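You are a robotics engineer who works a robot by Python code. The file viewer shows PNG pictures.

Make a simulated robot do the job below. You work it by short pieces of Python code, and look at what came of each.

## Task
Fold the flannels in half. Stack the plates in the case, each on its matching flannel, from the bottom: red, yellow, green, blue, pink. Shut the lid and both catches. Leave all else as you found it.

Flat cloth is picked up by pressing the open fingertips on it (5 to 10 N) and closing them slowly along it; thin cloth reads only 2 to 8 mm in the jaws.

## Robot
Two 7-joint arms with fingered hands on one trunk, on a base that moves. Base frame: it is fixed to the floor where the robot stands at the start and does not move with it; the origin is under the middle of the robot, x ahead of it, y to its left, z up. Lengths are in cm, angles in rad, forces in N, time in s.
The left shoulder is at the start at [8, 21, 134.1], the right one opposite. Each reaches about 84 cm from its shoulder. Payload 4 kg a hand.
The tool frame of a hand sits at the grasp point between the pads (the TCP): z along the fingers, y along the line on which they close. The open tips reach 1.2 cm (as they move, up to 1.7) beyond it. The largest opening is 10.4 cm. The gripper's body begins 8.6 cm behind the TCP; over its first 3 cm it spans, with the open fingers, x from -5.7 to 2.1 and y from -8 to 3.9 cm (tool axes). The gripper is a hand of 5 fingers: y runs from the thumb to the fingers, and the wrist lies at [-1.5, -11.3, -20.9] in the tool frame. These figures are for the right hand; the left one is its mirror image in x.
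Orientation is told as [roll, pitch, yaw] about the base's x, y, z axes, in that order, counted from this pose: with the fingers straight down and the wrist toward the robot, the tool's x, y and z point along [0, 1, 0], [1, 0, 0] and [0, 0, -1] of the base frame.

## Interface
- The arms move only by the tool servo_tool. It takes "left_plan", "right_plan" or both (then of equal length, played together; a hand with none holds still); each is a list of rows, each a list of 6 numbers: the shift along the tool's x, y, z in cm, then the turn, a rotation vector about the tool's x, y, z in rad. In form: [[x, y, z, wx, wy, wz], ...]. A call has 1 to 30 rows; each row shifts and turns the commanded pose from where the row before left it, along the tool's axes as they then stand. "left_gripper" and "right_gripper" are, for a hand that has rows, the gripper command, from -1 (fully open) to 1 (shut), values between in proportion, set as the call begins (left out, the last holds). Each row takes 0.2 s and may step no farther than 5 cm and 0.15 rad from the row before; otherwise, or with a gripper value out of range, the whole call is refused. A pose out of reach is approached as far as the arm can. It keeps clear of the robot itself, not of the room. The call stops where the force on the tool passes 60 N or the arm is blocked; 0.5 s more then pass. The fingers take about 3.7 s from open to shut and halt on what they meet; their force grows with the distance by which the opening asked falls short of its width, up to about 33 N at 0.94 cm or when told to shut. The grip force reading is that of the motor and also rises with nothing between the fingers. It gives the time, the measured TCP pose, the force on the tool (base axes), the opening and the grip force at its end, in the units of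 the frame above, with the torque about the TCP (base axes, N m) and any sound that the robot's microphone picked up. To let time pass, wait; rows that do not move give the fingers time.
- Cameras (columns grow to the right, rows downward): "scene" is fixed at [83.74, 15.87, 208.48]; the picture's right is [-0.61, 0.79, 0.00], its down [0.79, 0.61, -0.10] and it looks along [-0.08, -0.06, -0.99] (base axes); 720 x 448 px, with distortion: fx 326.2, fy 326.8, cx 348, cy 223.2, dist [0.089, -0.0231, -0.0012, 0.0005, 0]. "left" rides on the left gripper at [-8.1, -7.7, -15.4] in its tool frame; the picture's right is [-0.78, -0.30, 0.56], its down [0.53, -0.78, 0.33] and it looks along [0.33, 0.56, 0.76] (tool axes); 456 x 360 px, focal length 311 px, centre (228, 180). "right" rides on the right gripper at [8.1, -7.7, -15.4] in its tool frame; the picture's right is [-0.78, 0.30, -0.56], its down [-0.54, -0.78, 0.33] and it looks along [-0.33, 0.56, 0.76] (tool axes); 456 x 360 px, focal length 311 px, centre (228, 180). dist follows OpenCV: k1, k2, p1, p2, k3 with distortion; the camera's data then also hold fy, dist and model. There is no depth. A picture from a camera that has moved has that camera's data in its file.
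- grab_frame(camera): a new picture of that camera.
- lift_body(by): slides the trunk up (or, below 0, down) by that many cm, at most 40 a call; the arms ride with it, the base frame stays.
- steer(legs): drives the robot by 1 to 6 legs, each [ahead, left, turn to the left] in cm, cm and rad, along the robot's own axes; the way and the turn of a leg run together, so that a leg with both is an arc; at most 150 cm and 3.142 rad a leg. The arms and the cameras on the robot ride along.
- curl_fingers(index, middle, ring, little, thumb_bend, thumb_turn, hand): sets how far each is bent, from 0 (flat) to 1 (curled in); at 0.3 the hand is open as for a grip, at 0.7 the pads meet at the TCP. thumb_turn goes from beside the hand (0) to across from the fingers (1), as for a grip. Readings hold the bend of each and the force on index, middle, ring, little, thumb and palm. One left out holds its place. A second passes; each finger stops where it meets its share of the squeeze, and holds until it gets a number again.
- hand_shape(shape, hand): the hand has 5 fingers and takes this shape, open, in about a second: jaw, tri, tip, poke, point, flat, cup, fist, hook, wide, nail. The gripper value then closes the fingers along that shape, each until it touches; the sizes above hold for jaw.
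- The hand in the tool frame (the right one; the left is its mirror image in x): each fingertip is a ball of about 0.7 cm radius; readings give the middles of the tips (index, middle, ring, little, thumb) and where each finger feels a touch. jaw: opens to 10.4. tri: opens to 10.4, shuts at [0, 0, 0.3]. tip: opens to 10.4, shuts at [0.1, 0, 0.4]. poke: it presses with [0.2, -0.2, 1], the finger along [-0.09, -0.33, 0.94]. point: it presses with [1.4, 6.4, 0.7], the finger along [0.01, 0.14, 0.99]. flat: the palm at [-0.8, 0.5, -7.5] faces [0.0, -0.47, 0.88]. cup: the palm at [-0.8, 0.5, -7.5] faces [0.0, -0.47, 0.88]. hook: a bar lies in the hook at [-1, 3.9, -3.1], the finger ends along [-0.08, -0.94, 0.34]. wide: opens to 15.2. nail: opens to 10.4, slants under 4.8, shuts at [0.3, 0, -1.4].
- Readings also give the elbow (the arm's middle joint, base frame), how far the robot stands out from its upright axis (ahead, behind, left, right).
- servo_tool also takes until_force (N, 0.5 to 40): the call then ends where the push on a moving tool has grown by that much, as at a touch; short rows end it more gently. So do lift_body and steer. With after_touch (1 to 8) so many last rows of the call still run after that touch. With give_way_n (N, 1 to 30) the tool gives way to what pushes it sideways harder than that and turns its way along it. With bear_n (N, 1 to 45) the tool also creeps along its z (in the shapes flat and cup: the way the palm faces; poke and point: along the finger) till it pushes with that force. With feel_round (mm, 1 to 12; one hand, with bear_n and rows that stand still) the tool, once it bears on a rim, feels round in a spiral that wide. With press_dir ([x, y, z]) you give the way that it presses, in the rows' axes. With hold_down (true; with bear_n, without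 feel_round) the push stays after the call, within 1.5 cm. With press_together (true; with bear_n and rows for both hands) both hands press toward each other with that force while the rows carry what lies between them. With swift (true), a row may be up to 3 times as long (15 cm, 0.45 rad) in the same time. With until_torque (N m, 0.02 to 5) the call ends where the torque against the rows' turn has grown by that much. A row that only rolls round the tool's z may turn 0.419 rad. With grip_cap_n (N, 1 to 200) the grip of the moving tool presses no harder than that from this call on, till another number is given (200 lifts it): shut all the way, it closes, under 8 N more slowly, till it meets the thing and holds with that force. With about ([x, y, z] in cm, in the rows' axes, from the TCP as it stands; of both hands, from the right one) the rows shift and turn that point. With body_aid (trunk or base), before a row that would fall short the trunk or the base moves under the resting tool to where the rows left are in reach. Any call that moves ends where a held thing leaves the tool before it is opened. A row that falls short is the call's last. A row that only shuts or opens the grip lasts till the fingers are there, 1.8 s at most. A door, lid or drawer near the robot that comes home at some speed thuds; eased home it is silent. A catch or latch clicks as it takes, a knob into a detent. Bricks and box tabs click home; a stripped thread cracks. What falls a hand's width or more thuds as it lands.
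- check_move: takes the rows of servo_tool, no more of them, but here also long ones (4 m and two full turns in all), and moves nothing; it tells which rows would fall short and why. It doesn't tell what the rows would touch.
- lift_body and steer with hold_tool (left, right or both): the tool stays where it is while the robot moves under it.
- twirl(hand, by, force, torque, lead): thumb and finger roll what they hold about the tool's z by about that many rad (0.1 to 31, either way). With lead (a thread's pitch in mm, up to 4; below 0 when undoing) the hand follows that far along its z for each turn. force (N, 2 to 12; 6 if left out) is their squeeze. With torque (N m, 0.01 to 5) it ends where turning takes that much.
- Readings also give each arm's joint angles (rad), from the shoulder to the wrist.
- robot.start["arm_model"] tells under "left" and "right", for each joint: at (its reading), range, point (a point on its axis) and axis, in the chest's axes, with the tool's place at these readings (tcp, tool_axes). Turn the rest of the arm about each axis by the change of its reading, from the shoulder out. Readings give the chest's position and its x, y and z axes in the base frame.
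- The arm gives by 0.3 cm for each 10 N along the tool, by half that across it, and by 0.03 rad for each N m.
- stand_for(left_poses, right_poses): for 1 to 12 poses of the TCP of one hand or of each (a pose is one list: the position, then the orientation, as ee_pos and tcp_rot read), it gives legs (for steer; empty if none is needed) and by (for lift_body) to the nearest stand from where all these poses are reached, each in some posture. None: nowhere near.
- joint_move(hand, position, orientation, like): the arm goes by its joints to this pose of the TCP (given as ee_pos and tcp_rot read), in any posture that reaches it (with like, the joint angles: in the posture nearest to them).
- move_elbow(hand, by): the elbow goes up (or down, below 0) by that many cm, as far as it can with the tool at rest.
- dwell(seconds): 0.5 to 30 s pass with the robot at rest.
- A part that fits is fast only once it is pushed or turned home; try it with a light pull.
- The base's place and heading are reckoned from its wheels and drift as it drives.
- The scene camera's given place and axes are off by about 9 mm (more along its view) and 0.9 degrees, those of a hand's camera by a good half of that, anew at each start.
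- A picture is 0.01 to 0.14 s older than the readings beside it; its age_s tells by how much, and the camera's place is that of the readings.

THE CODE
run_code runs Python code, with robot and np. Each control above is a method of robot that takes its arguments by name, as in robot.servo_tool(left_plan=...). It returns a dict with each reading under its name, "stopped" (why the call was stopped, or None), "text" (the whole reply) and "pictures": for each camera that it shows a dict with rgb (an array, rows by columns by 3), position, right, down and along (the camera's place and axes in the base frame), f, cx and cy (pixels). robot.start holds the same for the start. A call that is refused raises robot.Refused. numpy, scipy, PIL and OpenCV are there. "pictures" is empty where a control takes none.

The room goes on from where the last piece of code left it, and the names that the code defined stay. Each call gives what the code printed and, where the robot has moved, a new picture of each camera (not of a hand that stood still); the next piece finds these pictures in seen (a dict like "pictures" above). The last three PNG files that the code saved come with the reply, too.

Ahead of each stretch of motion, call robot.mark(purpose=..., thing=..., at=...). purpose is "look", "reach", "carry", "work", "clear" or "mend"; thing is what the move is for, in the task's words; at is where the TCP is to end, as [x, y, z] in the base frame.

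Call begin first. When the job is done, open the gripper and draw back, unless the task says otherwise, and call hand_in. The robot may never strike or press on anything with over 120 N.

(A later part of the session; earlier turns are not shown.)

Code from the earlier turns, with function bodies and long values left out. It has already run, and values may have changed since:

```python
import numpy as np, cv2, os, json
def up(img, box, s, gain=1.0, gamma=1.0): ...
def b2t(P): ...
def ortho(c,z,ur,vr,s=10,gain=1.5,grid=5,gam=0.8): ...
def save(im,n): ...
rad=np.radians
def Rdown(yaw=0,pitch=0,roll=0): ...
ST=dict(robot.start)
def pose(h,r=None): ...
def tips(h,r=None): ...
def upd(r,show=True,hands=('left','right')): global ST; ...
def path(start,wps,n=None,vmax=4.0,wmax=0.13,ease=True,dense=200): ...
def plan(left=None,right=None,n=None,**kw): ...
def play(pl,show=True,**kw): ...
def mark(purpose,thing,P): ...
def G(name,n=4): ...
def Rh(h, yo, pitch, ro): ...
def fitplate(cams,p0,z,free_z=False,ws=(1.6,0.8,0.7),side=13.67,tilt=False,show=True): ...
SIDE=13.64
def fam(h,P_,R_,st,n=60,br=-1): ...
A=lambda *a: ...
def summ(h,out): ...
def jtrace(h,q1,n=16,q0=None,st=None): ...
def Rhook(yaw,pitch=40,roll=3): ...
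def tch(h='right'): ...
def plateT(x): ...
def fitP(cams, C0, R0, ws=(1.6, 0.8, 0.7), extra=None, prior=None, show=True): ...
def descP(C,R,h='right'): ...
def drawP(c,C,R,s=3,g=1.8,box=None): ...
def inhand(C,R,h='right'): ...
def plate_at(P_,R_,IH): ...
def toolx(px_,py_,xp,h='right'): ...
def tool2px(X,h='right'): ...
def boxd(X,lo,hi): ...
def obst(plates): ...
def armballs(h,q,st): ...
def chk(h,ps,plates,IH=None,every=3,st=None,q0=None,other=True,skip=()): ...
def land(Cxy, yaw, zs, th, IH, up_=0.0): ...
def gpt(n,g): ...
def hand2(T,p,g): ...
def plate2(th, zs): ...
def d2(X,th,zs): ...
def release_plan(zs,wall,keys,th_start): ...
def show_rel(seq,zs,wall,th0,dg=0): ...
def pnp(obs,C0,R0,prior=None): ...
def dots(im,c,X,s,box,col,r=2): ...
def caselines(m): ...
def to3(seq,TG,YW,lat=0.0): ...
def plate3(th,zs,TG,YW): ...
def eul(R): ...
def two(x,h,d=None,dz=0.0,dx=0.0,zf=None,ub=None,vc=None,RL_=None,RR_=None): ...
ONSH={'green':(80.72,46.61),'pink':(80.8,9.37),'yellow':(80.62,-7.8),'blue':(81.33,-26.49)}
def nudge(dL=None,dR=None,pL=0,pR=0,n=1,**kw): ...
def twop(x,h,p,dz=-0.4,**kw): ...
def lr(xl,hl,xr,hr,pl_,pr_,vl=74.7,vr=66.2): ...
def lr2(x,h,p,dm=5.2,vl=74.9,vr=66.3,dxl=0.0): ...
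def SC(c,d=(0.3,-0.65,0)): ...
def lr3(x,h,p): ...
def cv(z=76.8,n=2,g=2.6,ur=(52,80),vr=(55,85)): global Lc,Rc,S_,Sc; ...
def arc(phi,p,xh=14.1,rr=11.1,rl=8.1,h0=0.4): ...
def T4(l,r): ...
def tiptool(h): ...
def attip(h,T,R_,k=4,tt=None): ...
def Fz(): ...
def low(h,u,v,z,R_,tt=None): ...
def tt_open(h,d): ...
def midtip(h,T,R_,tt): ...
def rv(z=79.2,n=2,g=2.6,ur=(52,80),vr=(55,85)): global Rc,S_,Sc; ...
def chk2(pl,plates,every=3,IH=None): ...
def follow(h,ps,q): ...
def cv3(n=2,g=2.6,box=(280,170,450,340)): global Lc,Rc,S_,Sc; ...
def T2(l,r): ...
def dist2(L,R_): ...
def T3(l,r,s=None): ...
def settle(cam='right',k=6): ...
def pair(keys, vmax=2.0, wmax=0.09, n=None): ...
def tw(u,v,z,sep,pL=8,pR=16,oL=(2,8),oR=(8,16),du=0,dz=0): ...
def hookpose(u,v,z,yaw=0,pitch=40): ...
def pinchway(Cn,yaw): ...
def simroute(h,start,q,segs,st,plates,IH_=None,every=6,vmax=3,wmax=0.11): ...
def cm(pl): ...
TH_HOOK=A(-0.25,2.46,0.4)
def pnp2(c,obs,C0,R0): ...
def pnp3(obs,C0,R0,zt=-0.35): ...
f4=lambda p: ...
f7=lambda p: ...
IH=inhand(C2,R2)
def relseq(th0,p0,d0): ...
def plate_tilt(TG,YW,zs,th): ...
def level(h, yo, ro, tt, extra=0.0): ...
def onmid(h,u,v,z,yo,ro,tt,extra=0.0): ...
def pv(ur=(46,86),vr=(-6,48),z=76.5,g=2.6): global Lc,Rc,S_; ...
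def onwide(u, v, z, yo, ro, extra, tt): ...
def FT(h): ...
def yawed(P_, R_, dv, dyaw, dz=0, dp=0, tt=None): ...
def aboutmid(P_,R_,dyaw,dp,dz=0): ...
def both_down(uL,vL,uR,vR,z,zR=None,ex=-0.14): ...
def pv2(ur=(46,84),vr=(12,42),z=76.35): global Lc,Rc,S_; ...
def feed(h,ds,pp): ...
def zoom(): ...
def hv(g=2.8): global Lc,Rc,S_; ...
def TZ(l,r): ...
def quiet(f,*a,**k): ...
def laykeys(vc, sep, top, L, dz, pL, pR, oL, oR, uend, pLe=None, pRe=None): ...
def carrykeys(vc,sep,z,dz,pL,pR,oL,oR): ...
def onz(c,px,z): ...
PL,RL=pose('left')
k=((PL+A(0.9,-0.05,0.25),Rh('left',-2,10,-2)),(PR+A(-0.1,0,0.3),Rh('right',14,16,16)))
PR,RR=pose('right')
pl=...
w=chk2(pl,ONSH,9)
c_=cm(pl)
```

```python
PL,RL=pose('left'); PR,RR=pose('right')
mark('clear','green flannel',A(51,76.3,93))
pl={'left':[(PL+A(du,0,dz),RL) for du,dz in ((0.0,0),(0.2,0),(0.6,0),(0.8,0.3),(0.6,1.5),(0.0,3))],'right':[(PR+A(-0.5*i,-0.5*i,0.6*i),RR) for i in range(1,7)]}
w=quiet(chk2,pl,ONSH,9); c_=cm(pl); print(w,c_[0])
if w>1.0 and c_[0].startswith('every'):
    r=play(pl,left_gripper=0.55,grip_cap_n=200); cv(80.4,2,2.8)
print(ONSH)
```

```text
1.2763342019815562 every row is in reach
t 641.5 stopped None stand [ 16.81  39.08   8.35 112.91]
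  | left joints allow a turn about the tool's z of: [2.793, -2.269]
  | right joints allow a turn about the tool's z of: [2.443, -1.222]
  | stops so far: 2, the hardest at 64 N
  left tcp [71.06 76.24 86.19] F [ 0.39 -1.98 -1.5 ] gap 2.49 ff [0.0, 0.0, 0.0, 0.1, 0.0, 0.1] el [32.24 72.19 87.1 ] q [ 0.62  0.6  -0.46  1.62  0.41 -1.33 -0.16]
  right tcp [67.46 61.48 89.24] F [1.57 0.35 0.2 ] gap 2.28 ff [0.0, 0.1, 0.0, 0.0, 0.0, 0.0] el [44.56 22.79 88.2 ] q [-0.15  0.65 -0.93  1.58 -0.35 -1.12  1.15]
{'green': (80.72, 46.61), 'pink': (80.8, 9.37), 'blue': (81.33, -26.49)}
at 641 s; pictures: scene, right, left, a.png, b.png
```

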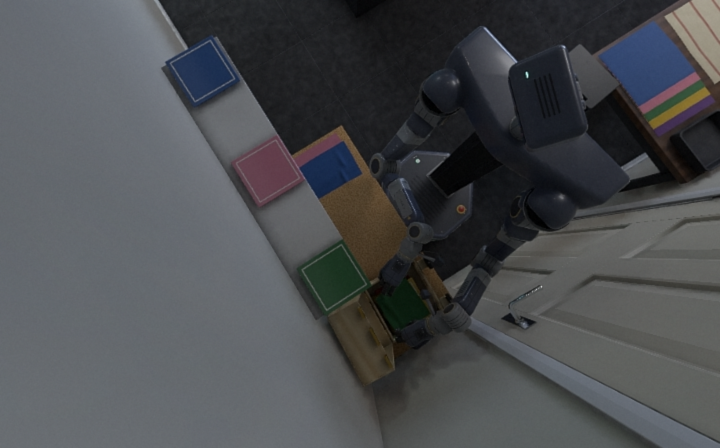

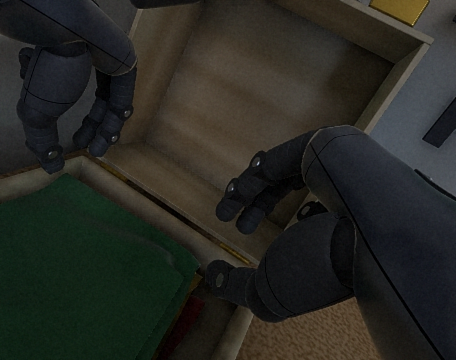

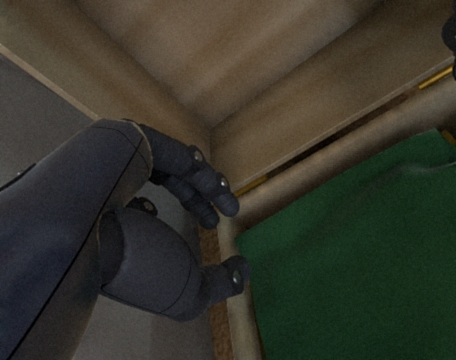

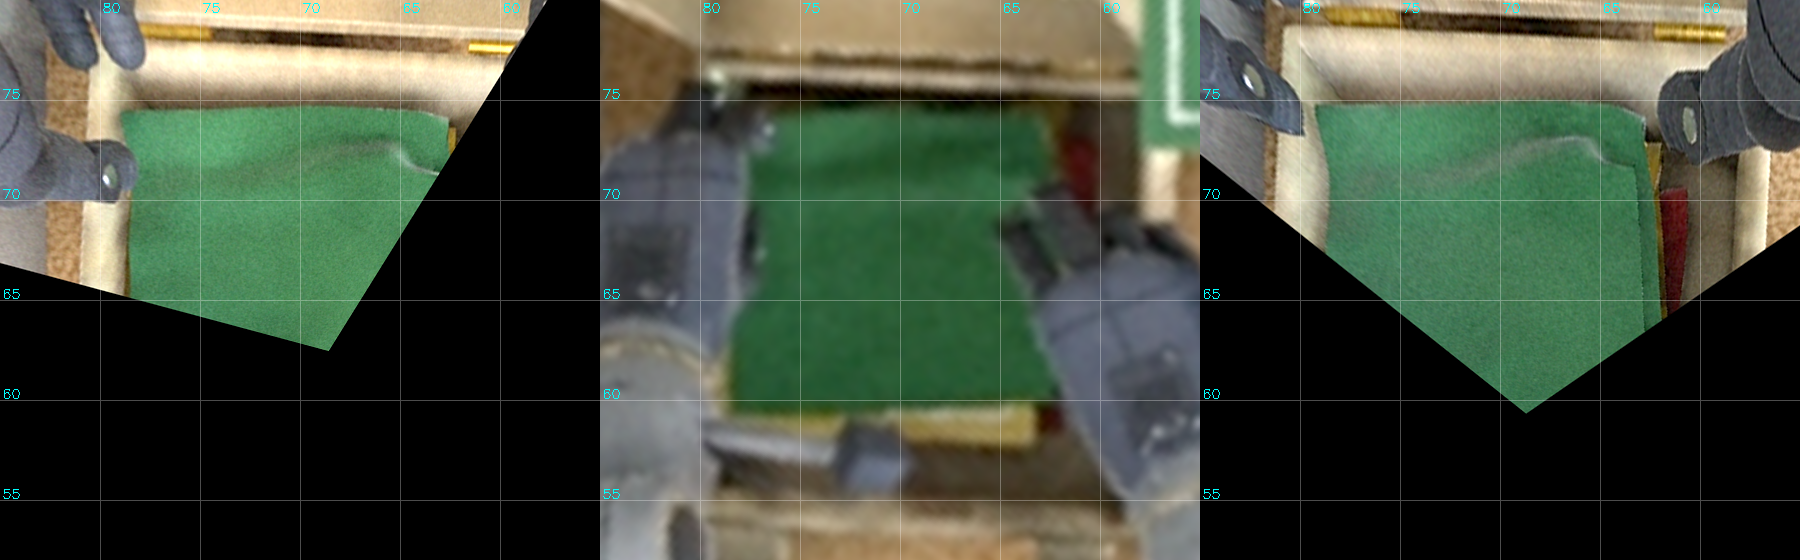

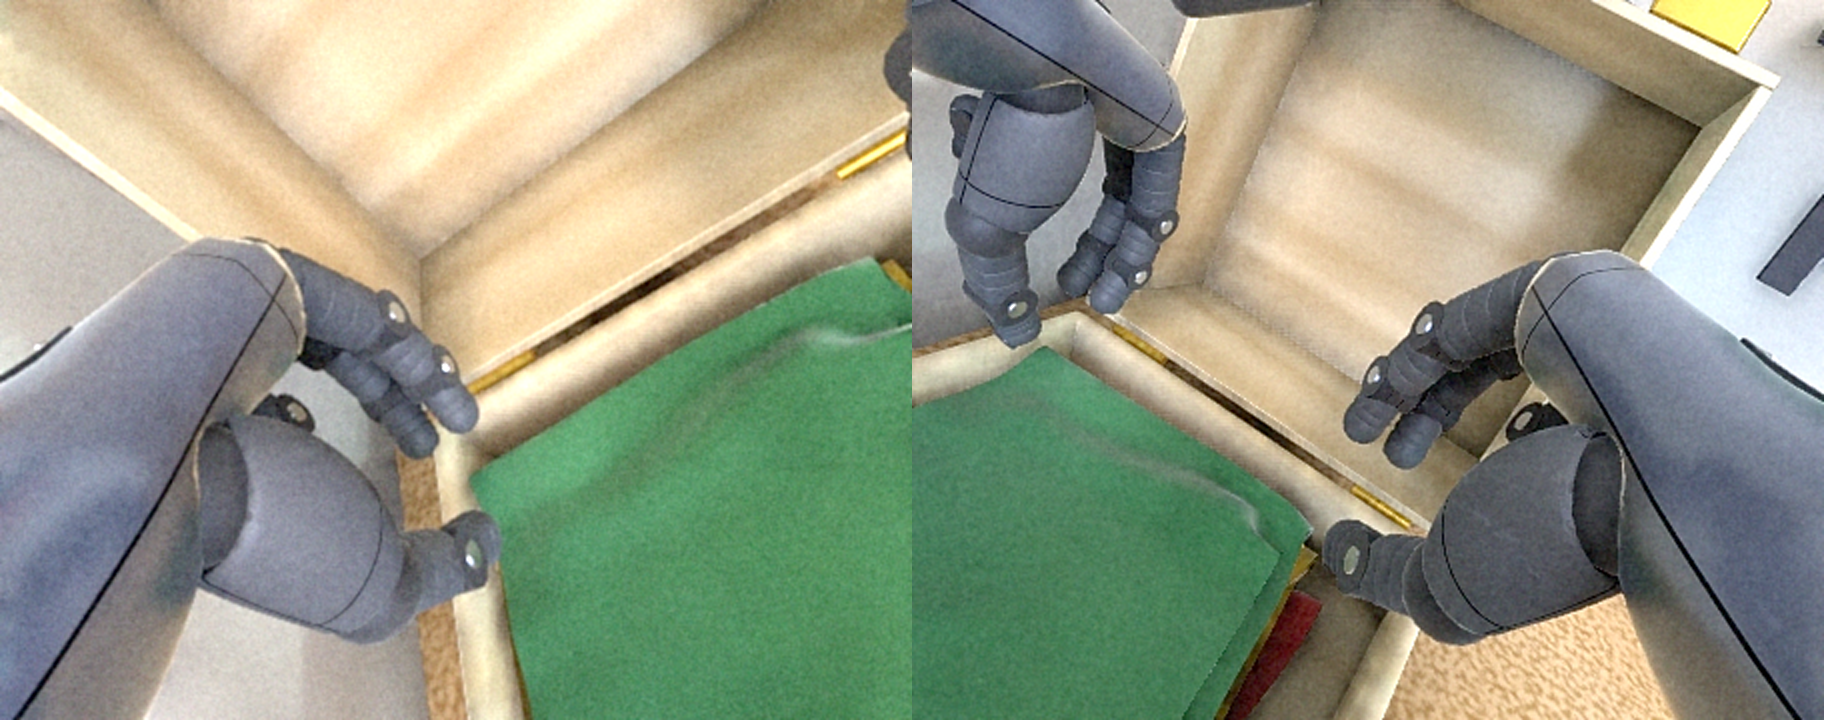

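```python
print(TH_HOOK, IH)
S_=G('scene',6)
save(ortho(S_,112.2,(68,92),(34,60),30,1.8),'a.png')
PARK=(A(51,76.3,93),Rh('left',-6,17,-12))
v=46.85
wpR=[(A(63,52,97),Rdown(-8,36,-6)),(A(62,46,106),Rdown(-4,44,0))]
pl=plan(left=[(A(63,76.3,91),Rh('left',-5,14,-8)),PARK],right=wpR,vmax=3.2)
print(chk2(pl,ONSH,2)); print(cm(pl)[0]); print(eul(pose('right')[1]),eul(wpR[0][1]),eul(Rhook(0,41)),hookpose(88.1,v,117.5,0,41)[0])
```

```text
[-0.25  2.46  0.4 ] (array([ 0.01, -1.65,  5.74]), array([[-0.03,  1.  , -0.04],
       [-0.32,  0.03,  0.95],
       [ 0.95,  0.04,  0.31]]))
 0  l [70.4 76.2 86.7] q[ 0.6  0.6 -0.5  1.6  0.4 -1.3 -0.1] 3.2 lidlo#7 r [67.1 60.9 89.5] q[-0.2  0.6 -0.9  1.6 -0.4 -1.2  1.2] 6.0 cR#11 | apart 6.2
 2  l [67.1 76.3 89.1] q[ 0.7  0.5 -0.5  1.8  0.3 -1.4 -0.1] 4.4 lever#23 r [65.3 57.9 91.4] q[-0.3  0.7 -0.9  1.6 -0.5 -1.5  1.2] 7.7 cR#11 | apart 3.9
 4  l [62.8 76.3 91.1] q[ 0.7  0.5 -0.5  2.   0.3 -1.5 -0.1] 4.7 lever#24 r [63.8 54.5 94.4] q[-0.4  0.8 -0.9  1.6 -0.6 -1.8  1.1] 9.7 table#18 | apart -0.4
 5  l [60.5 76.3 91.7] q[ 0.7  0.4 -0.5  2.1  0.3 -1.5 -0.2] 4.6 lever#2 r [63.2 52.8 96.1] q[-0.4  0.8 -0.9  1.6 -0.7 -2.   1.1] 10.4 shelf#6 | apart -2.9
 6  l [58.2 76.3 92.2] q[ 0.8  0.4 -0.5  2.2  0.3 -1.6 -0.2] 4.4 lever#2 r [62.8 51.  98.2] q[-0.4  0.8 -0.9  1.7 -0.7 -2.   1. ] 10.2 shelf#6 | apart -2.0
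 7  l [55.9 76.3 92.6] q[ 0.8  0.3 -0.5  2.3  0.3 -1.6 -0.2] 4.5 lever#3 r [ 62.4  49.3 100.6] q[-0.3  0.8 -1.   1.8 -0.8 -2.   1. ] 10.1 shelf#7 | apart 1.1
 8  l [53.6 76.3 92.9] q[ 0.9  0.3 -0.4  2.3  0.3 -1.6 -0.3] 4.2 lever#3 r [ 62.1  47.7 103.1] q[-0.3  0.8 -1.   1.9 -0.8 -2.   0.9] 8.8 shelf#7 | apart 4.3
10  l [51.  76.3 93. ] q[ 0.9  0.2 -0.4  2.4  0.3 -1.6 -0.4] 3.6 lever#4 r [ 62.  46. 106.] q[-0.2  0.9 -1.   2.  -0.8 -2.   0.8] 7.9 shelf#7 | apart 8.1
-2.941300830151862
every row is in reach
[ 14 -30  16] [ -8 -36  -6] [ -3 -41   4] [ 85.98  47.17 116.2 ]
at 641 s; pictures: scene, a.png
```

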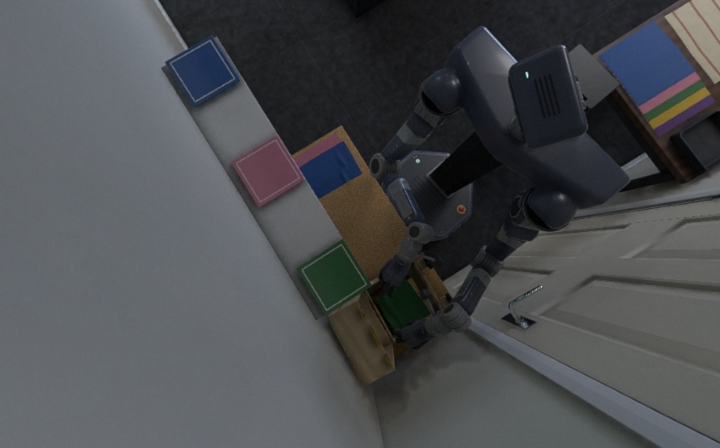

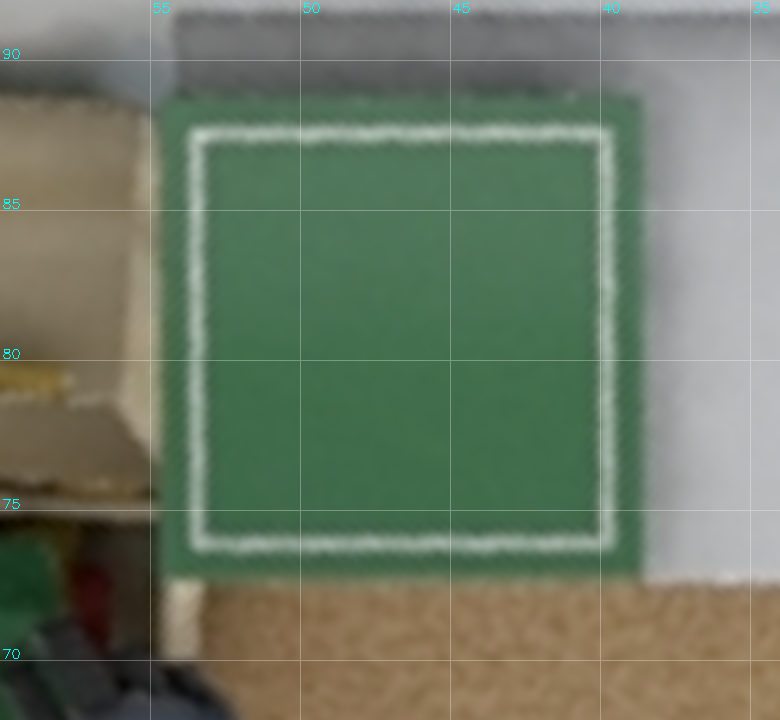

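```python
x=fitplate([S_],(80.72,46.61,0),112.2,side=SIDE)
v=46.8; Cu=80.6
wpR=[(A(64,53,94),Rdown(13,35,12)),(A(63,45.5,104),Rdown(7,44,4))]
pl=plan(left=[(A(63,76.3,91),Rh('left',-5,14,-8)),PARK],right=wpR,vmax=3.2)
print(chk2(pl,ONSH,3)); print(cm(pl)[0])
q=quiet(chk,'right',pl['right'],ONSH,other=False)
def fetch_sim(q,start,Cu,v,app,carry,IH,zs,ev=4,name='green'):
    seq=[('approach',app+[hookpose(Cu+7.5,v,117.5,0,41),hookpose(Cu+9.2,v,112.15,0,41),hookpose(84.55,v,112.15,0,41)])]
    cur=start
    for nm,wp in seq:
        ps=path(cur,wp,vmax=3); print(nm); q=chk('right',ps,{k:p for k,p in ONSH.items() if k!=name},every=ev,q0=q,other=False); cur=ps[-1]
    wp=[(cur[0]+A(0.5,0,1),cur[1]),(cur[0]+A(-0.5,0,5.8),cur[1])]+pinchway((75.45,v),0)
    ps=path(cur,wp,vmax=3); print('pinch'); q=chk('right',ps,{k:p for k,p in ONSH.items() if k!=name},every=ev,q0=q,other=False); cur=ps[-1]
    ps=path(cur,carry+[land((65.9,70.3),87.7,zs,45,IH,6)],vmax=3); print('carry'); q=chk('right',ps,{k:p for k,p in ONSH.items() if k!=name},IH=IH,every=ev,q0=q,other=False)
    return q
carry=[(A(69.8,v,116.6),Rdown(0,87)),(A(67.8,v,121.3),Rdown(4,75)),(A(63,v,123.5),Rdown(25,62)),(A(59,v+1,121.5),Rdown(58,54)),(A(60.8,58,112.5),Rdown(84,52)),(A(64,63.5,103),Rdown(87,55))]
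q=fetch_sim(q,pl['right'][-1],Cu,v,[(A(66,45.5,113),Rdown(3,48)),(A(70,46.5,119.5),Rdown(0,46))],carry,IH,80.6)
```

```text
plate u 80.73 v 46.61 yaw 0.17 z 112.20 tilt 0.0 0.0 n/side [22 22 22 22] med res 0.028
 0  l [70.3 76.2 86.8] q[ 0.6  0.6 -0.5  1.6  0.4 -1.3 -0.1] 3.3 lidlo#7 r [67.1 60.6 89.5] q[-0.1  0.6 -0.9  1.6 -0.4 -1.1  1.1] 6.0 cR#11 | apart 6.7
 3  l [64.2 76.3 90.6] q[ 0.7  0.5 -0.5  1.9  0.3 -1.5 -0.1] 4.5 lever#23 r [64.3 54.3 93. ] q[ 0.   0.5 -1.   1.9 -0.4 -1.2  1. ] 7.2 table#18 | apart 7.8
 6  l [56.5 76.3 92.5] q[ 0.8  0.3 -0.5  2.2  0.3 -1.6 -0.2] 4.6 lever#3 r [63.2 48.5 98.9] q[ 0.   0.5 -1.   2.1 -0.6 -1.4  0.9] 7.1 table#18 | apart 8.6
 9  l [51.  76.3 93. ] q[ 0.9  0.2 -0.4  2.4  0.3 -1.6 -0.4] 3.6 lever#4 r [ 63.   45.5 104. ] q[-0.   0.6 -1.   2.2 -0.6 -1.6  0.8] 7.5 table#18 | apart 11.0
3.2504918126200266
every row is in reach
approach
 0 [ 63.2  45.5 105. ] q [-0.   0.7 -0.9  2.2 -0.6 -1.7  0.8] dq0.04  hand 7.0 shelf#8 
 4 [ 67.   45.7 115.4] q [-0.2  1.1 -0.7  2.  -0.5 -1.8  0.7] dq0.10  hand 5.7 shelf#8 
 8 [ 76.4  46.9 118.9] q [-0.2  1.2 -0.6  1.6 -0.4 -1.6  0.7] dq0.09  hand 5.3 shelf#11 
12 [ 86.7  47.1 114.6] q [-0.1  1.2 -0.5  1.3 -0.3 -1.3  0.7] dq0.07  hand 1.1 shelf#11 
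13 [ 87.5  47.1 111.8] q [-0.1  1.2 -0.5  1.3 -0.3 -1.3  0.8] dq0.06  hand -1.7 shelf#11 
14 [ 85.7  47.1 110.9] q [-0.1  1.1 -0.6  1.3 -0.4 -1.3  0.8] dq0.08  hand -1.3 shelf#11 
15 [ 83.5  47.1 110.9] q [-0.1  1.1 -0.6  1.4 -0.4 -1.4  0.8] dq0.09  hand -1.3 shelf#11 
16 [ 82.4  47.1 110.9] q [-0.1  1.1 -0.6  1.5 -0.4 -1.4  0.8] dq0.04  hand -1.3 shelf#11 
pinch
 0 [ 82.9  47.1 111.7] q [-0.1  1.1 -0.6  1.4 -0.4 -1.4  0.8] dq0.03  hand -1.8 shelf#11 
 1 [ 82.7  47.1 113.9] q [-0.2  1.2 -0.6  1.4 -0.3 -1.4  0.7] dq0.05  hand 0.4 shelf#11 
 4 [ 76.8  46.8 119. ] q [-0.2  1.2 -0.6  1.6 -0.4 -1.6  0.7] dq0.10  hand 5.3 shelf#11 
 8 [ 66.2  46.8 118.2] q [-0.1  1.  -1.   2.  -0.8 -1.6  0.8] dq0.16  hand 7.6 shelf#11 
12 [ 68.8  46.8 112. ] q [ 0.2  0.8 -1.3  1.8 -1.4 -1.4  1.3] dq0.06  hand 2.4 shelf#11 
13 [ 69.8  46.8 112. ] q [ 0.2  0.8 -1.3  1.8 -1.4 -1.3  1.4] dq0.03  hand 1.4 shelf#11 
carry
 0 [ 69.8  46.8 113. ] q [ 0.2  0.8 -1.3  1.8 -1.3 -1.3  1.3] dq0.03  hand 1.4 shelf#11 plate -1.0 shelf
 1 [ 69.8  46.8 115.2] q [ 0.1  0.8 -1.2  1.8 -1.3 -1.3  1.3] dq0.07  hand 2.2 shelf#11 plate -1.0 shelf
 2 [ 69.5  46.8 118.1] q [ 0.1  0.9 -1.1  1.9 -1.1 -1.3  1.1] dq0.16  hand 4.8 shelf#11 plate 0.8 shelf
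 4 [ 66.9  46.8 122. ] q [-0.   1.  -0.9  2.  -0.7 -1.5  0.8] dq0.20  hand 9.7 shelf#11 plate 2.5 shelf
 8 [ 61.6  46.9 123.3] q [ 0.   1.1 -0.6  2.2  0.1 -1.5  0.5] dq0.20  hand 14.5 shelf#11 plate 1.7 shelf
12 [ 59.1  48.6 120.7] q [ 0.2  1.  -0.4  2.1  0.9 -1.3  0.2] dq0.17  hand 14.3 table#18 plate 2.4 shelf
16 [ 60.6  57.4 113.2] q [ 0.1  0.9 -0.5  1.8  1.3 -1.  -0.4] dq0.15  hand 9.4 shelf#10 plate 4.7 shelf
20 [ 63.8  63.1 103.5] q [-0.   0.7 -0.5  1.5  1.5 -0.9 -0.9] dq0.14  hand 3.6 shelf#2 plate 4.7 lidlo
24 [66.  68.6 96.7] q [-0.2  0.7 -0.3  1.   1.9 -0.9 -1.5] dq0.07  hand 6.2 lidmid#4 plate 2.4 lidlo
at 641 s; pictures: scene
```

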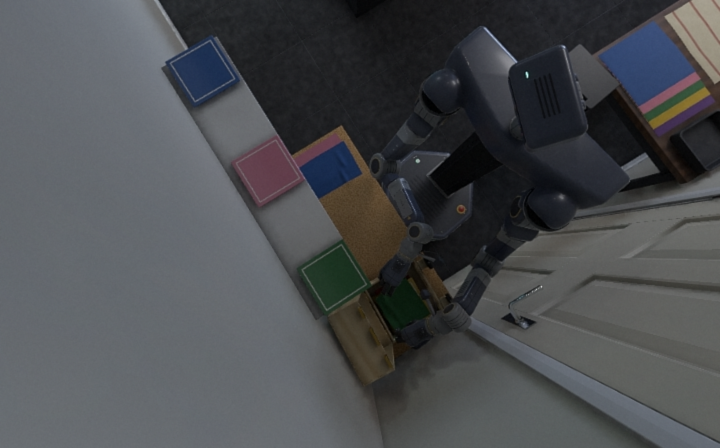

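```python
mark('reach','green plate',hookpose(Cu+9.2,v,112.15,0,41)[0])
wpR=[(A(64,53,94),Rdown(13,35,12)),(A(63,45.5,104),Rdown(7,44,4)),(A(64.5,45.2,111),Rdown(4,47,1))]
pl=plan(left=[(A(63,76.3,91),Rh('left',-5,14,-8)),PARK],right=wpR,vmax=3.2)
w=quiet(chk2,pl,ONSH,3); c_=cm(pl); print(w,c_[0])
if w>2 and c_[0].startswith('every'):
    r=play(pl,right_gripper=0.25)
    r=robot.curl_fingers(index=.57,middle=.57,ring=1,little=1,thumb_bend=.3,thumb_turn=.1,hand='right'); upd(r,False)
    ps=path(pose('right'),[(A(66.5,45.6,116),Rdown(2,48)),(A(70,46.4,119.8),Rdown(0,46))],n=7,vmax=2.5)
    pl={'right':ps}; print(quiet(chk2,pl,ONSH,3),cm(pl)[0]); r=play(pl); print(tips('right'))
    Rc=G('right',3); x=fitplate([Rc],(80.6,46.8,0),112.2,side=SIDE)
```

```text
3.1104769450594034 every row is in reach
t 644.4 stopped None stand [ 16.81  39.08   8.35 112.94]
  | left joints allow a turn about the tool's z of: [3.665, -1.222]
  | right joints allow a turn about the tool's z of: [2.793, -3.316]
  | stops so far: 2, the hardest at 64 N
  left tcp [50.98 76.22 93.08] F [-1.09 -3.47 -0.2 ] gap 2.49 ff [0.0, 0.1, 0.1, 0.0, 0.0, 0.0] el [22.54 64.12 83.1 ] q [ 0.95  0.17 -0.41  2.44  0.36 -1.65 -0.39]
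  right tcp [ 64.43  45.17 111.03] F [ 0.69 -1.34  0.4 ] gap 3.7 ff [0.0, 0.0, 0.0, 0.0, 0.1, 0.0] el [50.03 25.03 93.5 ] q [-0.17  0.91 -0.83  2.1  -0.59 -1.84  0.7 ]
4.940854085316773 every row is in reach
t 647.5 stopped None stand [ 16.81  39.08   8.35 112.95]
  | right joints allow a turn about the tool's z of: [1.92, -2.793]
  | stops so far: 2, the hardest at 64 N
  right tcp [ 69.96  46.4  119.79] F [ 0.44 -2.71  0.  ] gap 12.1 ff [0.0, 0.0, 0.1, 0.0, 0.0, 0.1] el [ 53.88  29.02 101.6 ] q [-0.26  1.24 -0.64  1.79 -0.45 -1.85  0.63]
[[ 72.1   47.01 121.4 ]
 [ 71.92  45.24 121.24]
 [ 64.78  43.86 123.33]
 [ 64.44  42.79 123.72]
 [ 62.8   56.9  122.  ]]
plate u 80.64 v 46.29 yaw 0.33 z 112.20 tilt 0.0 0.0 n/side [ 0 22 13 22] med res 0.019
at 648 s; pictures: scene, right, left
```

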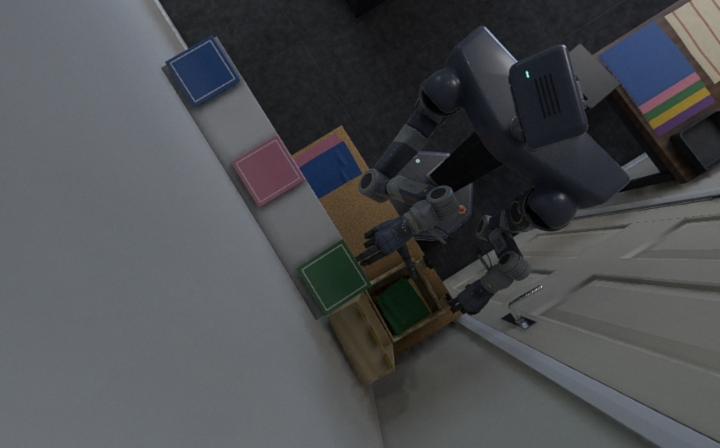

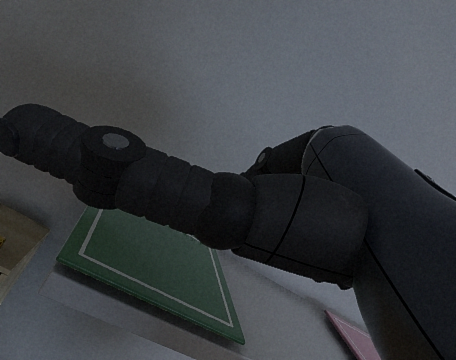

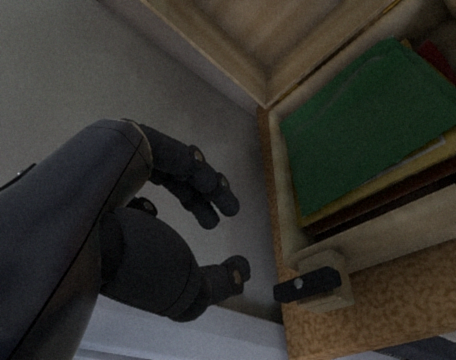

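```python
Cu,v=80.64,46.35
pl={'right':path(pose('right'),[(A(78,46.7,119),Rdown(0,43)),hookpose(Cu+7.5,v,117.0,0,41)],vmax=3)}
w=quiet(chk2,pl,ONSH,3); c_=cm(pl); print(w,c_[0])
if w>1 and c_[0].startswith('every'):
    r=play(pl); print(tips('right')[[0,1,4]]); Rc=G('right',3); x=fitplate([Rc],(Cu,v,0),112.2,side=SIDE)
    save(up(Rc['rgb'],(0,0,456,360),2,2.6,0.75),'a.png')
```

```text
2.3110310949800805 every row is in reach
t 650.3 stopped None stand [ 16.81  39.08   8.35 112.99]
  | right joints allow a turn about the tool's z of: [1.396, -2.269]
  | stops so far: 2, the hardest at 64 N
  right tcp [ 86.01  46.7  115.75] F [ 0.22 -1.2   0.5 ] gap 12.1 ff [0.0, 0.0, 0.0, 0.0, 0.0, 0.0] el [ 54.62  26.73 101.7 ] q [-0.16  1.24 -0.52  1.31 -0.31 -1.37  0.72]
[[ 88.28  47.25 117.2 ]
 [ 88.08  45.49 116.97]
 [ 79.06  57.07 119.01]]
plate u 80.50 v 46.29 yaw 0.33 z 112.20 tilt 0.0 0.0 n/side [22  0 15  6] med res 0.010
at 650 s; pictures: scene, right, a.png
```

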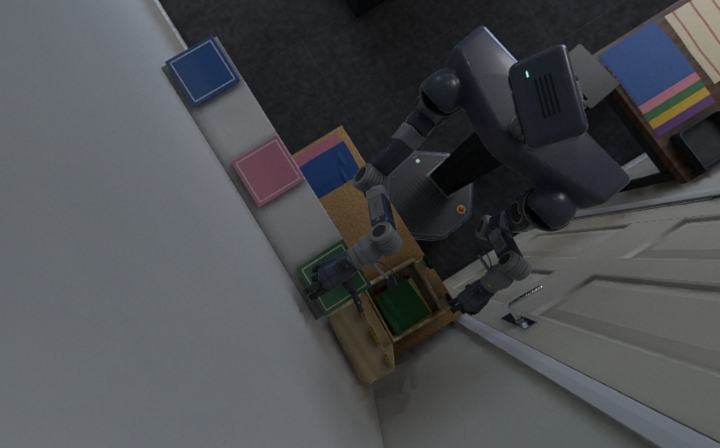

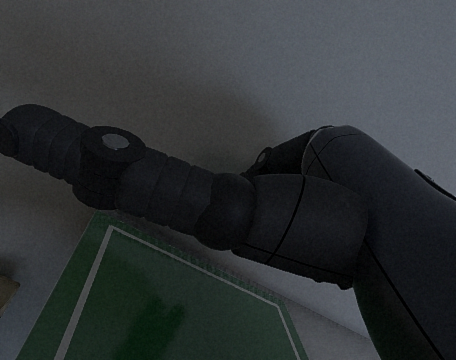

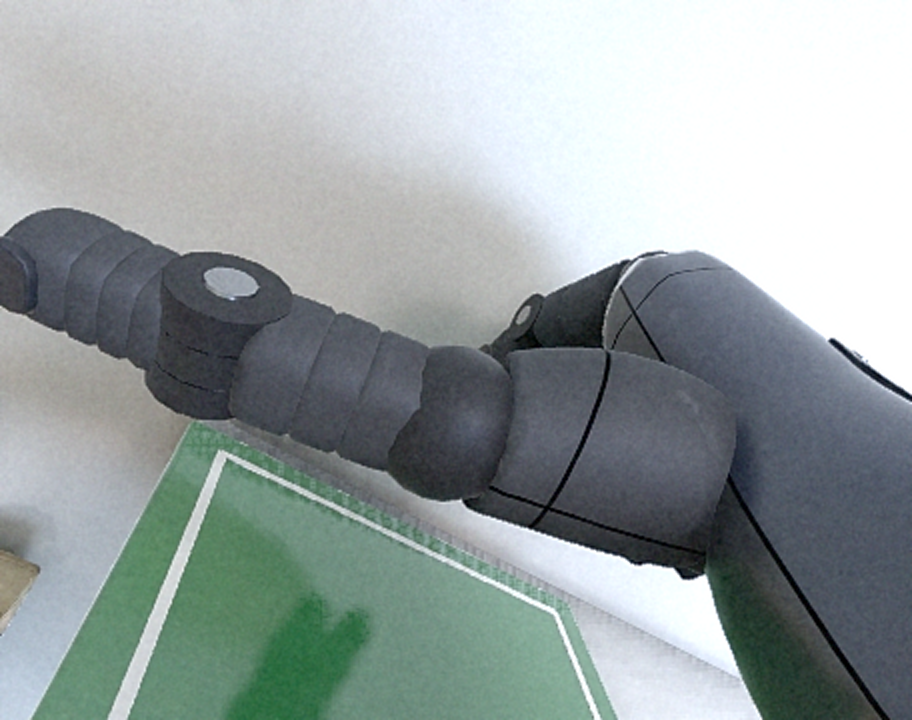

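```python
Cu,v=80.52,46.3
ps=path(pose('right'),[hookpose(Cu+9.2,v,114.3,0,41),hookpose(Cu+9.2,v,112.15,0,41)],vmax=1.2)
print(cm({'right':ps})[0]); r=play({'right':ps}); print(tips('right')[[0,1,4]])
if not r['stopped'] and abs(b2t(ST['right_wrist_force'])[2])<6:
    mark('work','green plate',hookpose(84.55,v,112.15,0,41)[0])
    ps=path(pose('right'),[hookpose(84.55,v,112.15,0,41)],vmax=0.8); r=play({'right':ps}); print(tips('right')[[0,1,4]])
    S_=G('scene',4); Rc=G('right',3); x=fitplate([Rc],(75.45,v,0),112.2,side=SIDE)
    save(up(Rc['rgb'],(0,0,456,360),2,2.6,0.75),'a.png')
```

```text
every row is in reach
t 651.9 stopped None stand [ 16.81  39.08   8.35 113.  ]
  | right joints allow a turn about the tool's z of: [1.571, -2.269]
  | stops so far: 2, the hardest at 64 N
  right tcp [ 87.55  46.7  110.8 ] F [ 0.88 -1.28 -0.2 ] gap 12.1 ff [0.0, 0.0, 0.1, 0.0, 0.0, 0.1] el [53.48 25.77 98.9 ] q [-0.14  1.14 -0.53  1.29 -0.36 -1.27  0.78]
[[ 89.82  47.23 112.24]
 [ 89.62  45.47 112.  ]
 [ 80.62  57.03 114.21]]
t 654.2 stopped None stand [ 16.81  39.08   8.35 113.  ]
  | right joints allow a turn about the tool's z of: [2.094, -2.967]
  | stops so far: 2, the hardest at 64 N
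  right tcp [ 82.51  46.64 110.91] F [ 4.23 -1.14  0.8 ] gap 12.03 ff [0.9, 1.3, 0.0, 0.0, 0.1, 0.0] el [52.41 25.8  97.  ] q [-0.15  1.06 -0.55  1.49 -0.39 -1.41  0.75]
[[ 84.57  47.29 112.34]
 [ 84.58  45.46 112.21]
 [ 75.49  56.94 114.25]]
plate u 96.67 v 45.58 yaw -1.80 z 112.20 tilt 0.0 0.0 n/side [ 0  0 11  6] med res 0.030
at 655 s; pictures: scene, right, a.png
```

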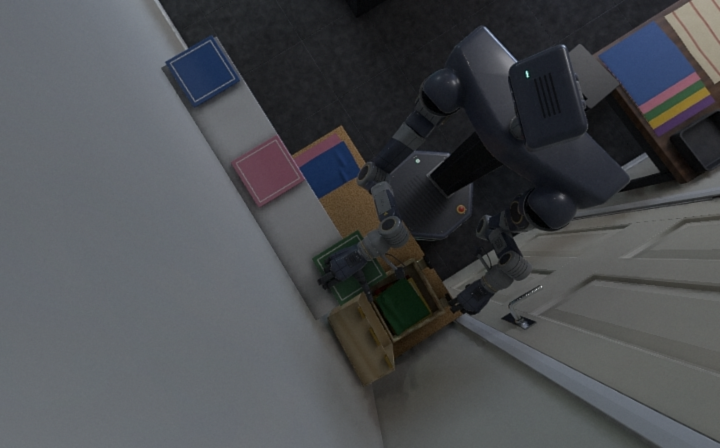

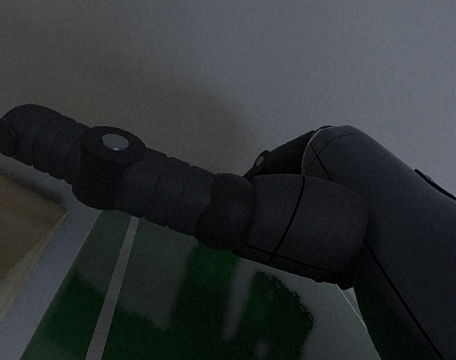

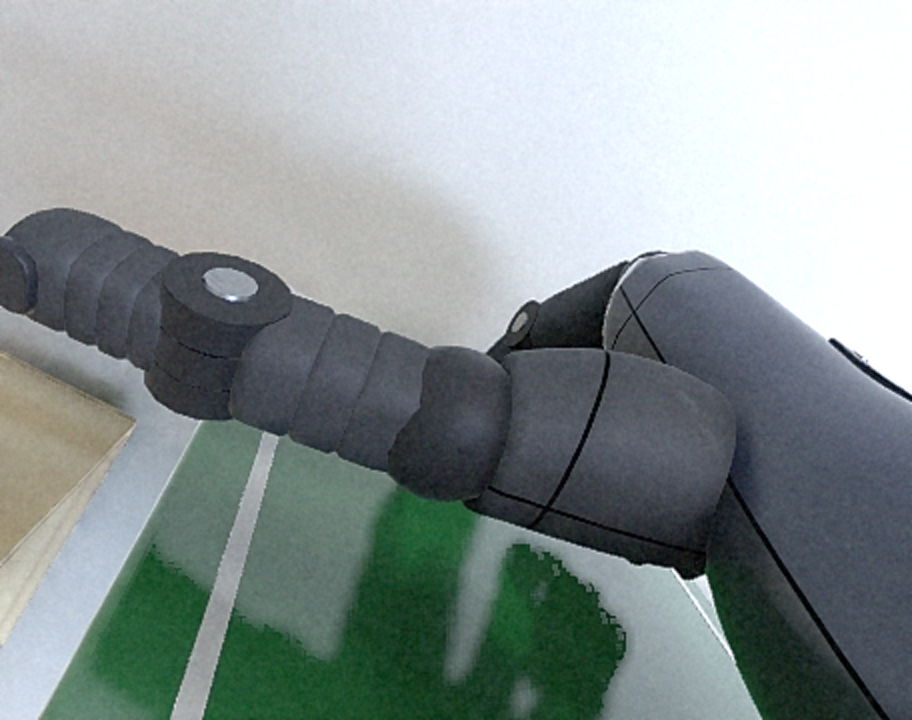

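```python
x=fitplate([S_],(75.6,46.4,-0.02),112.2,side=SIDE)
PR,RR=pose('right')
Cn=(x[0]-0.15,x[1]-0.3); yw=np.degrees(x[2])
mark('reach','green plate',pinchway(Cn,yw)[4][0])
ps1=path((PR,RR),[(PR+A(0.5,0,1),RR),(PR+A(-0.5,0,5.8),RR)],vmax=2.5,ease=False)
ps2=path(ps1[-1],pinchway(Cn,yw)[:4],vmax=2.2)
print(len(ps1),len(ps2),cm({'right':ps1+ps2})[0]); q=chk('right',ps1+ps2,{k:p for k,p in ONSH.items() if k!='green'},every=4)
```

```text
plate u 75.46 v 46.65 yaw -0.24 z 112.20 tilt 0.0 0.0 n/side [11 10 18 22] med res 0.021
3 13 every row is in reach
 0 [ 83.   46.6 112.8] q [-0.2  1.1 -0.5  1.4 -0.4 -1.4  0.7] dq0.05  hand 2.1 shelf#8 
 4 [ 80.   46.5 117.8] q [-0.2  1.2 -0.5  1.5 -0.4 -1.5  0.7] dq0.05  hand 7.2 shelf#8 
 8 [ 71.8  46.4 119. ] q [-0.2  1.1 -0.7  1.8 -0.6 -1.6  0.7] dq0.08  hand 8.8 shelf#8 
12 [ 65.   46.4 116.2] q [-0.1  0.8 -1.1  2.  -1.1 -1.5  0.9] dq0.17  hand 8.8 shelf#8 
15 [ 65.5  46.4 112. ] q [ 0.1  0.7 -1.3  1.9 -1.4 -1.4  1.2] dq0.06  hand 6.2 shelf#8
at 655 s; pictures: scene
```

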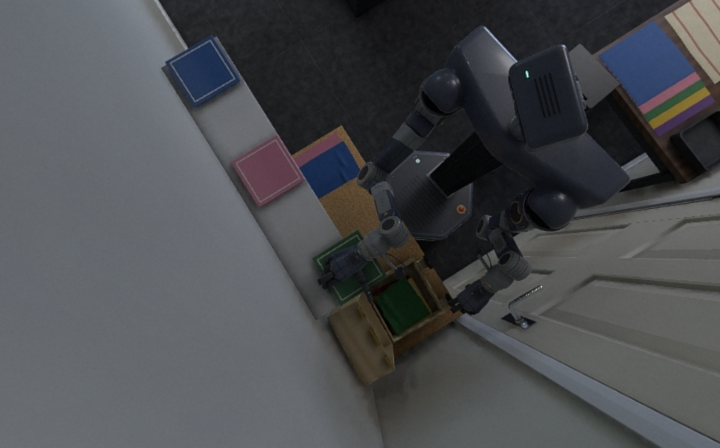

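```python
r=play({'right':ps1},show=False)
r=play({'right':path(pose('right'),pinchway(Cn,yw)[:4],vmax=2.0)},right_gripper=0.3,grip_cap_n=200); print(tips('right')[[0,1,4]])
Rc=G('right',4); x=fitplate([Rc],(Cn[0],Cn[1],rad(yw)),112.2,side=SIDE); x2=fitplate([Rc],(Cn[0],Cn[1],rad(yw)),112.2,side=SIDE,free_z=True)
save(up(Rc['rgb'],(0,0,456,360),2,2.6,0.75),'a.png')
```

```text
t 659.1 stopped None stand [ 16.81  39.08   8.35 112.88]
  | right joints allow a turn about the tool's z of: [2.443, -2.618]
  | stops so far: 2, the hardest at 64 N
  right tcp [ 65.42  46.44 111.92] F [-0.15 -3.45 -1.4 ] gap 3.8 ff [0.0, 0.1, 0.1, 0.1, 0.0, 0.0] el [47.36 17.54 90.1 ] q [ 0.13  0.72 -1.38  1.89 -1.38 -1.44  1.22]
[[ 66.07  47.33 114.46]
 [ 65.98  45.52 114.35]
 [ 65.48  46.45 109.33]]
few 1
few 1
at 659 s; pictures: scene, right, a.png
```

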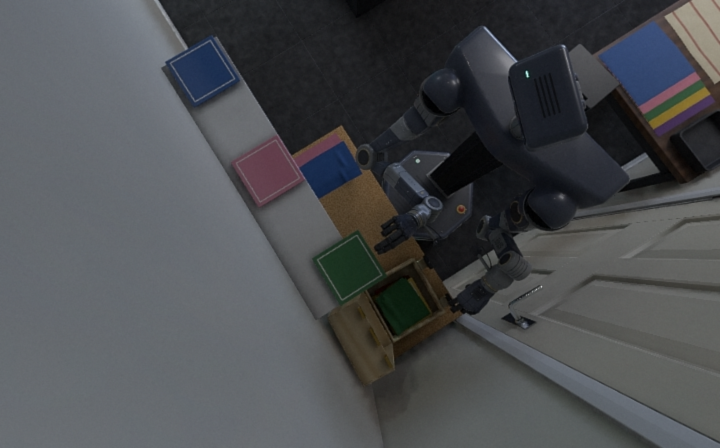

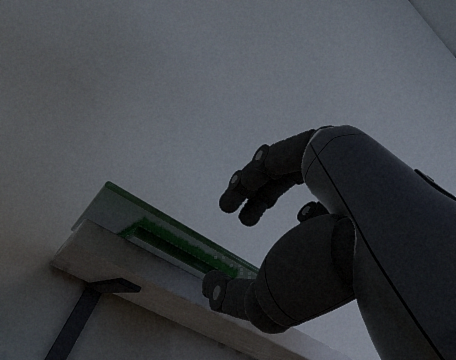

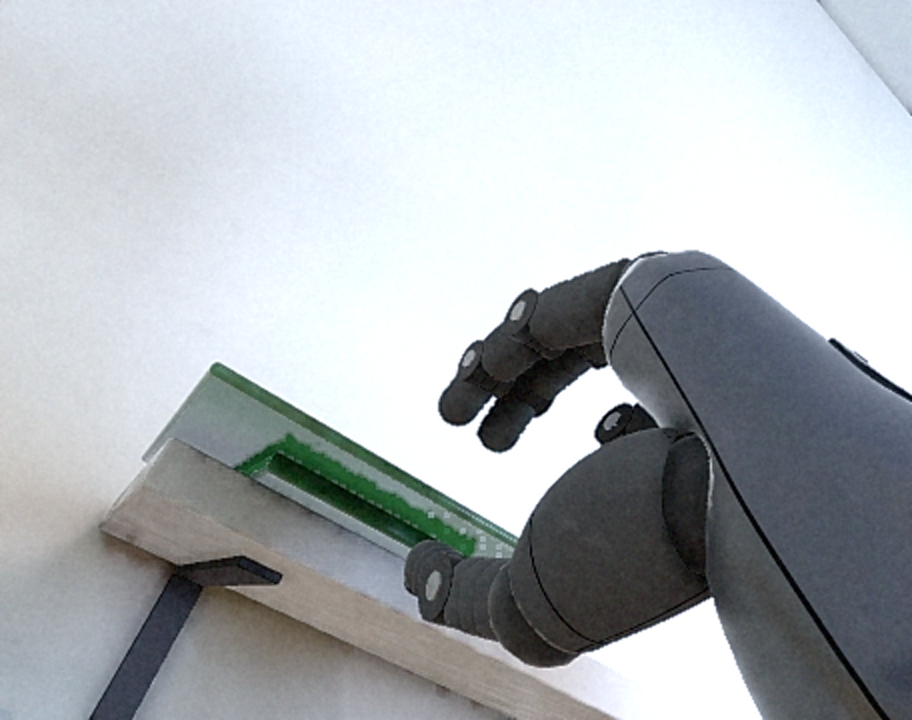

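```python
S_=G('scene',6); x=fitplate([S_],(75.46,46.6,0),112.2,side=SIDE)
Cn=(x[0]-0.15,x[1]-0.3); yw=np.degrees(x[2])
ps=path(pose('right'),[pinchway(Cn,yw)[4]],vmax=1.2); print(cm({'right':ps})[0])
r=play({'right':ps},right_gripper=0.55); print(tips('right')[[0,1,4]])
if not r['stopped']:
    r=nudge(dR=(0,0,0),n=6,right_gripper=1.0); print(tips('right')[[0,1,4]],ST['right_finger_force'])
    S_=G('scene',4); x=fitplate([S_],(75.46,46.6,0),112.2,side=SIDE)
```

```text
plate u 75.42 v 46.65 yaw -0.25 z 112.20 tilt 0.0 0.0 n/side [22 22 22 22] med res 0.017
every row is in reach
t 660.6 stopped None stand [ 16.81  39.08   8.35 112.88]
  | right joints allow a turn about the tool's z of: [2.443, -2.094]
  | stops so far: 2, the hardest at 64 N
  right tcp [ 69.65  46.32 112.  ] F [ 0.21 -3.85 -0.7 ] gap 2.26 ff [0.0, 0.1, 0.0, 0.1, 0.1, 0.0] el [48.27 16.81 91.  ] q [ 0.17  0.77 -1.34  1.78 -1.36 -1.36  1.33]
[[ 70.13  47.17 113.83]
 [ 70.12  45.46 113.84]
 [ 69.89  46.3  109.95]]
t 663.4 stopped None stand [ 16.81  39.08   8.35 112.88]
  | right joints allow a turn about the tool's z of: [2.443, -2.094]
  | stops so far: 2, the hardest at 64 N
  right tcp [ 69.69  46.32 111.98] F [-0.17 -3.67  0.6 ] gap 0.08 ff [15.0, 16.9, 0.1, 0.1, 29.9, 0.1] el [48.31 16.71 91.  ] q [ 0.17  0.77 -1.34  1.78 -1.36 -1.36  1.33]
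[[ 70.01  47.05 112.71]
 [ 70.13  45.4  112.73]
 [ 69.9   46.27 111.4 ]] 32.8
plate u 75.44 v 46.76 yaw 0.39 z 112.20 tilt 0.0 0.0 n/side [22 15 22 22] med res 0.020
at 663 s; pictures: scene, right
```

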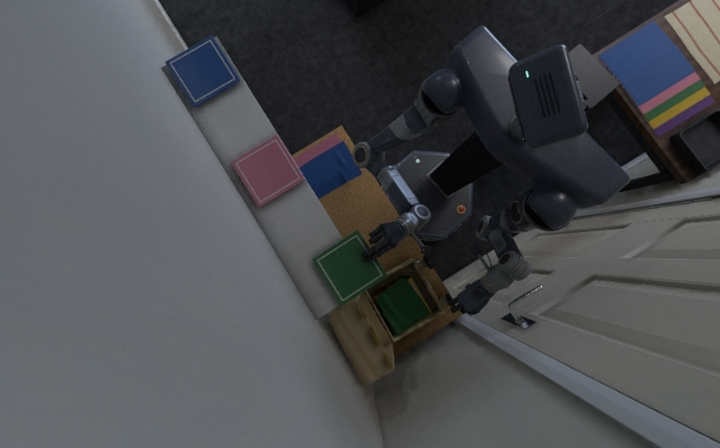

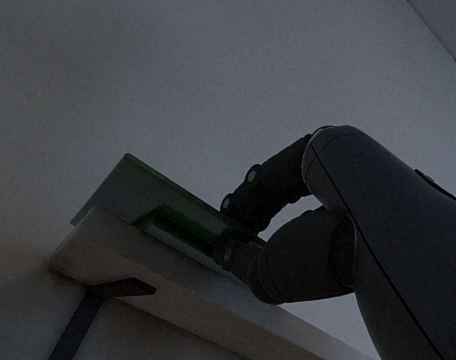

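```python
del ONSH['green']; v=46.32
mark('carry','green plate',land((65.9,70.3),87.7,80.6,37.5,IH,0)[0])
ps=path(pose('right'),[(A(69.7,v,116.6),Rdown(0,87)),(A(67.5,v,122),Rdown(3,76))],vmax=1.6,wmax=0.06)
print(cm({'right':ps})[0]); r=play({'right':ps}); print(tips('right')[[0,1,4]])
S_=G('scene',4); Rc=G('right',3)
C_,R_=plate_at(*pose('right'),IH)
save(np.hstack([up(Rc['rgb'],(0,0,456,360),2,2.6,0.75),up(S_['rgb'],(290,200,410,320),6,2.2,0.75)]),'a.png')
```

```text
every row is in reach
t 665.8 stopped None stand [ 16.81  39.08   8.35 112.84]
  | right joints allow a turn about the tool's z of: [2.967, -2.094]
  | stops so far: 2, the hardest at 64 N
  right tcp [ 67.51  46.35 121.94] F [ 0.71 -3.46 -4.3 ] gap 0.0 ff [16.3, 18.8, 0.0, 0.0, 41.5, 0.0] el [52.87 22.24 96.5 ] q [-0.04  1.03 -1.    1.98 -0.84 -1.5   0.86]
[[ 67.96  47.46 122.53]
 [ 68.2   45.44 122.64]
 [ 67.55  46.33 121.49]]
at 666 s; pictures: scene, right, a.png
```

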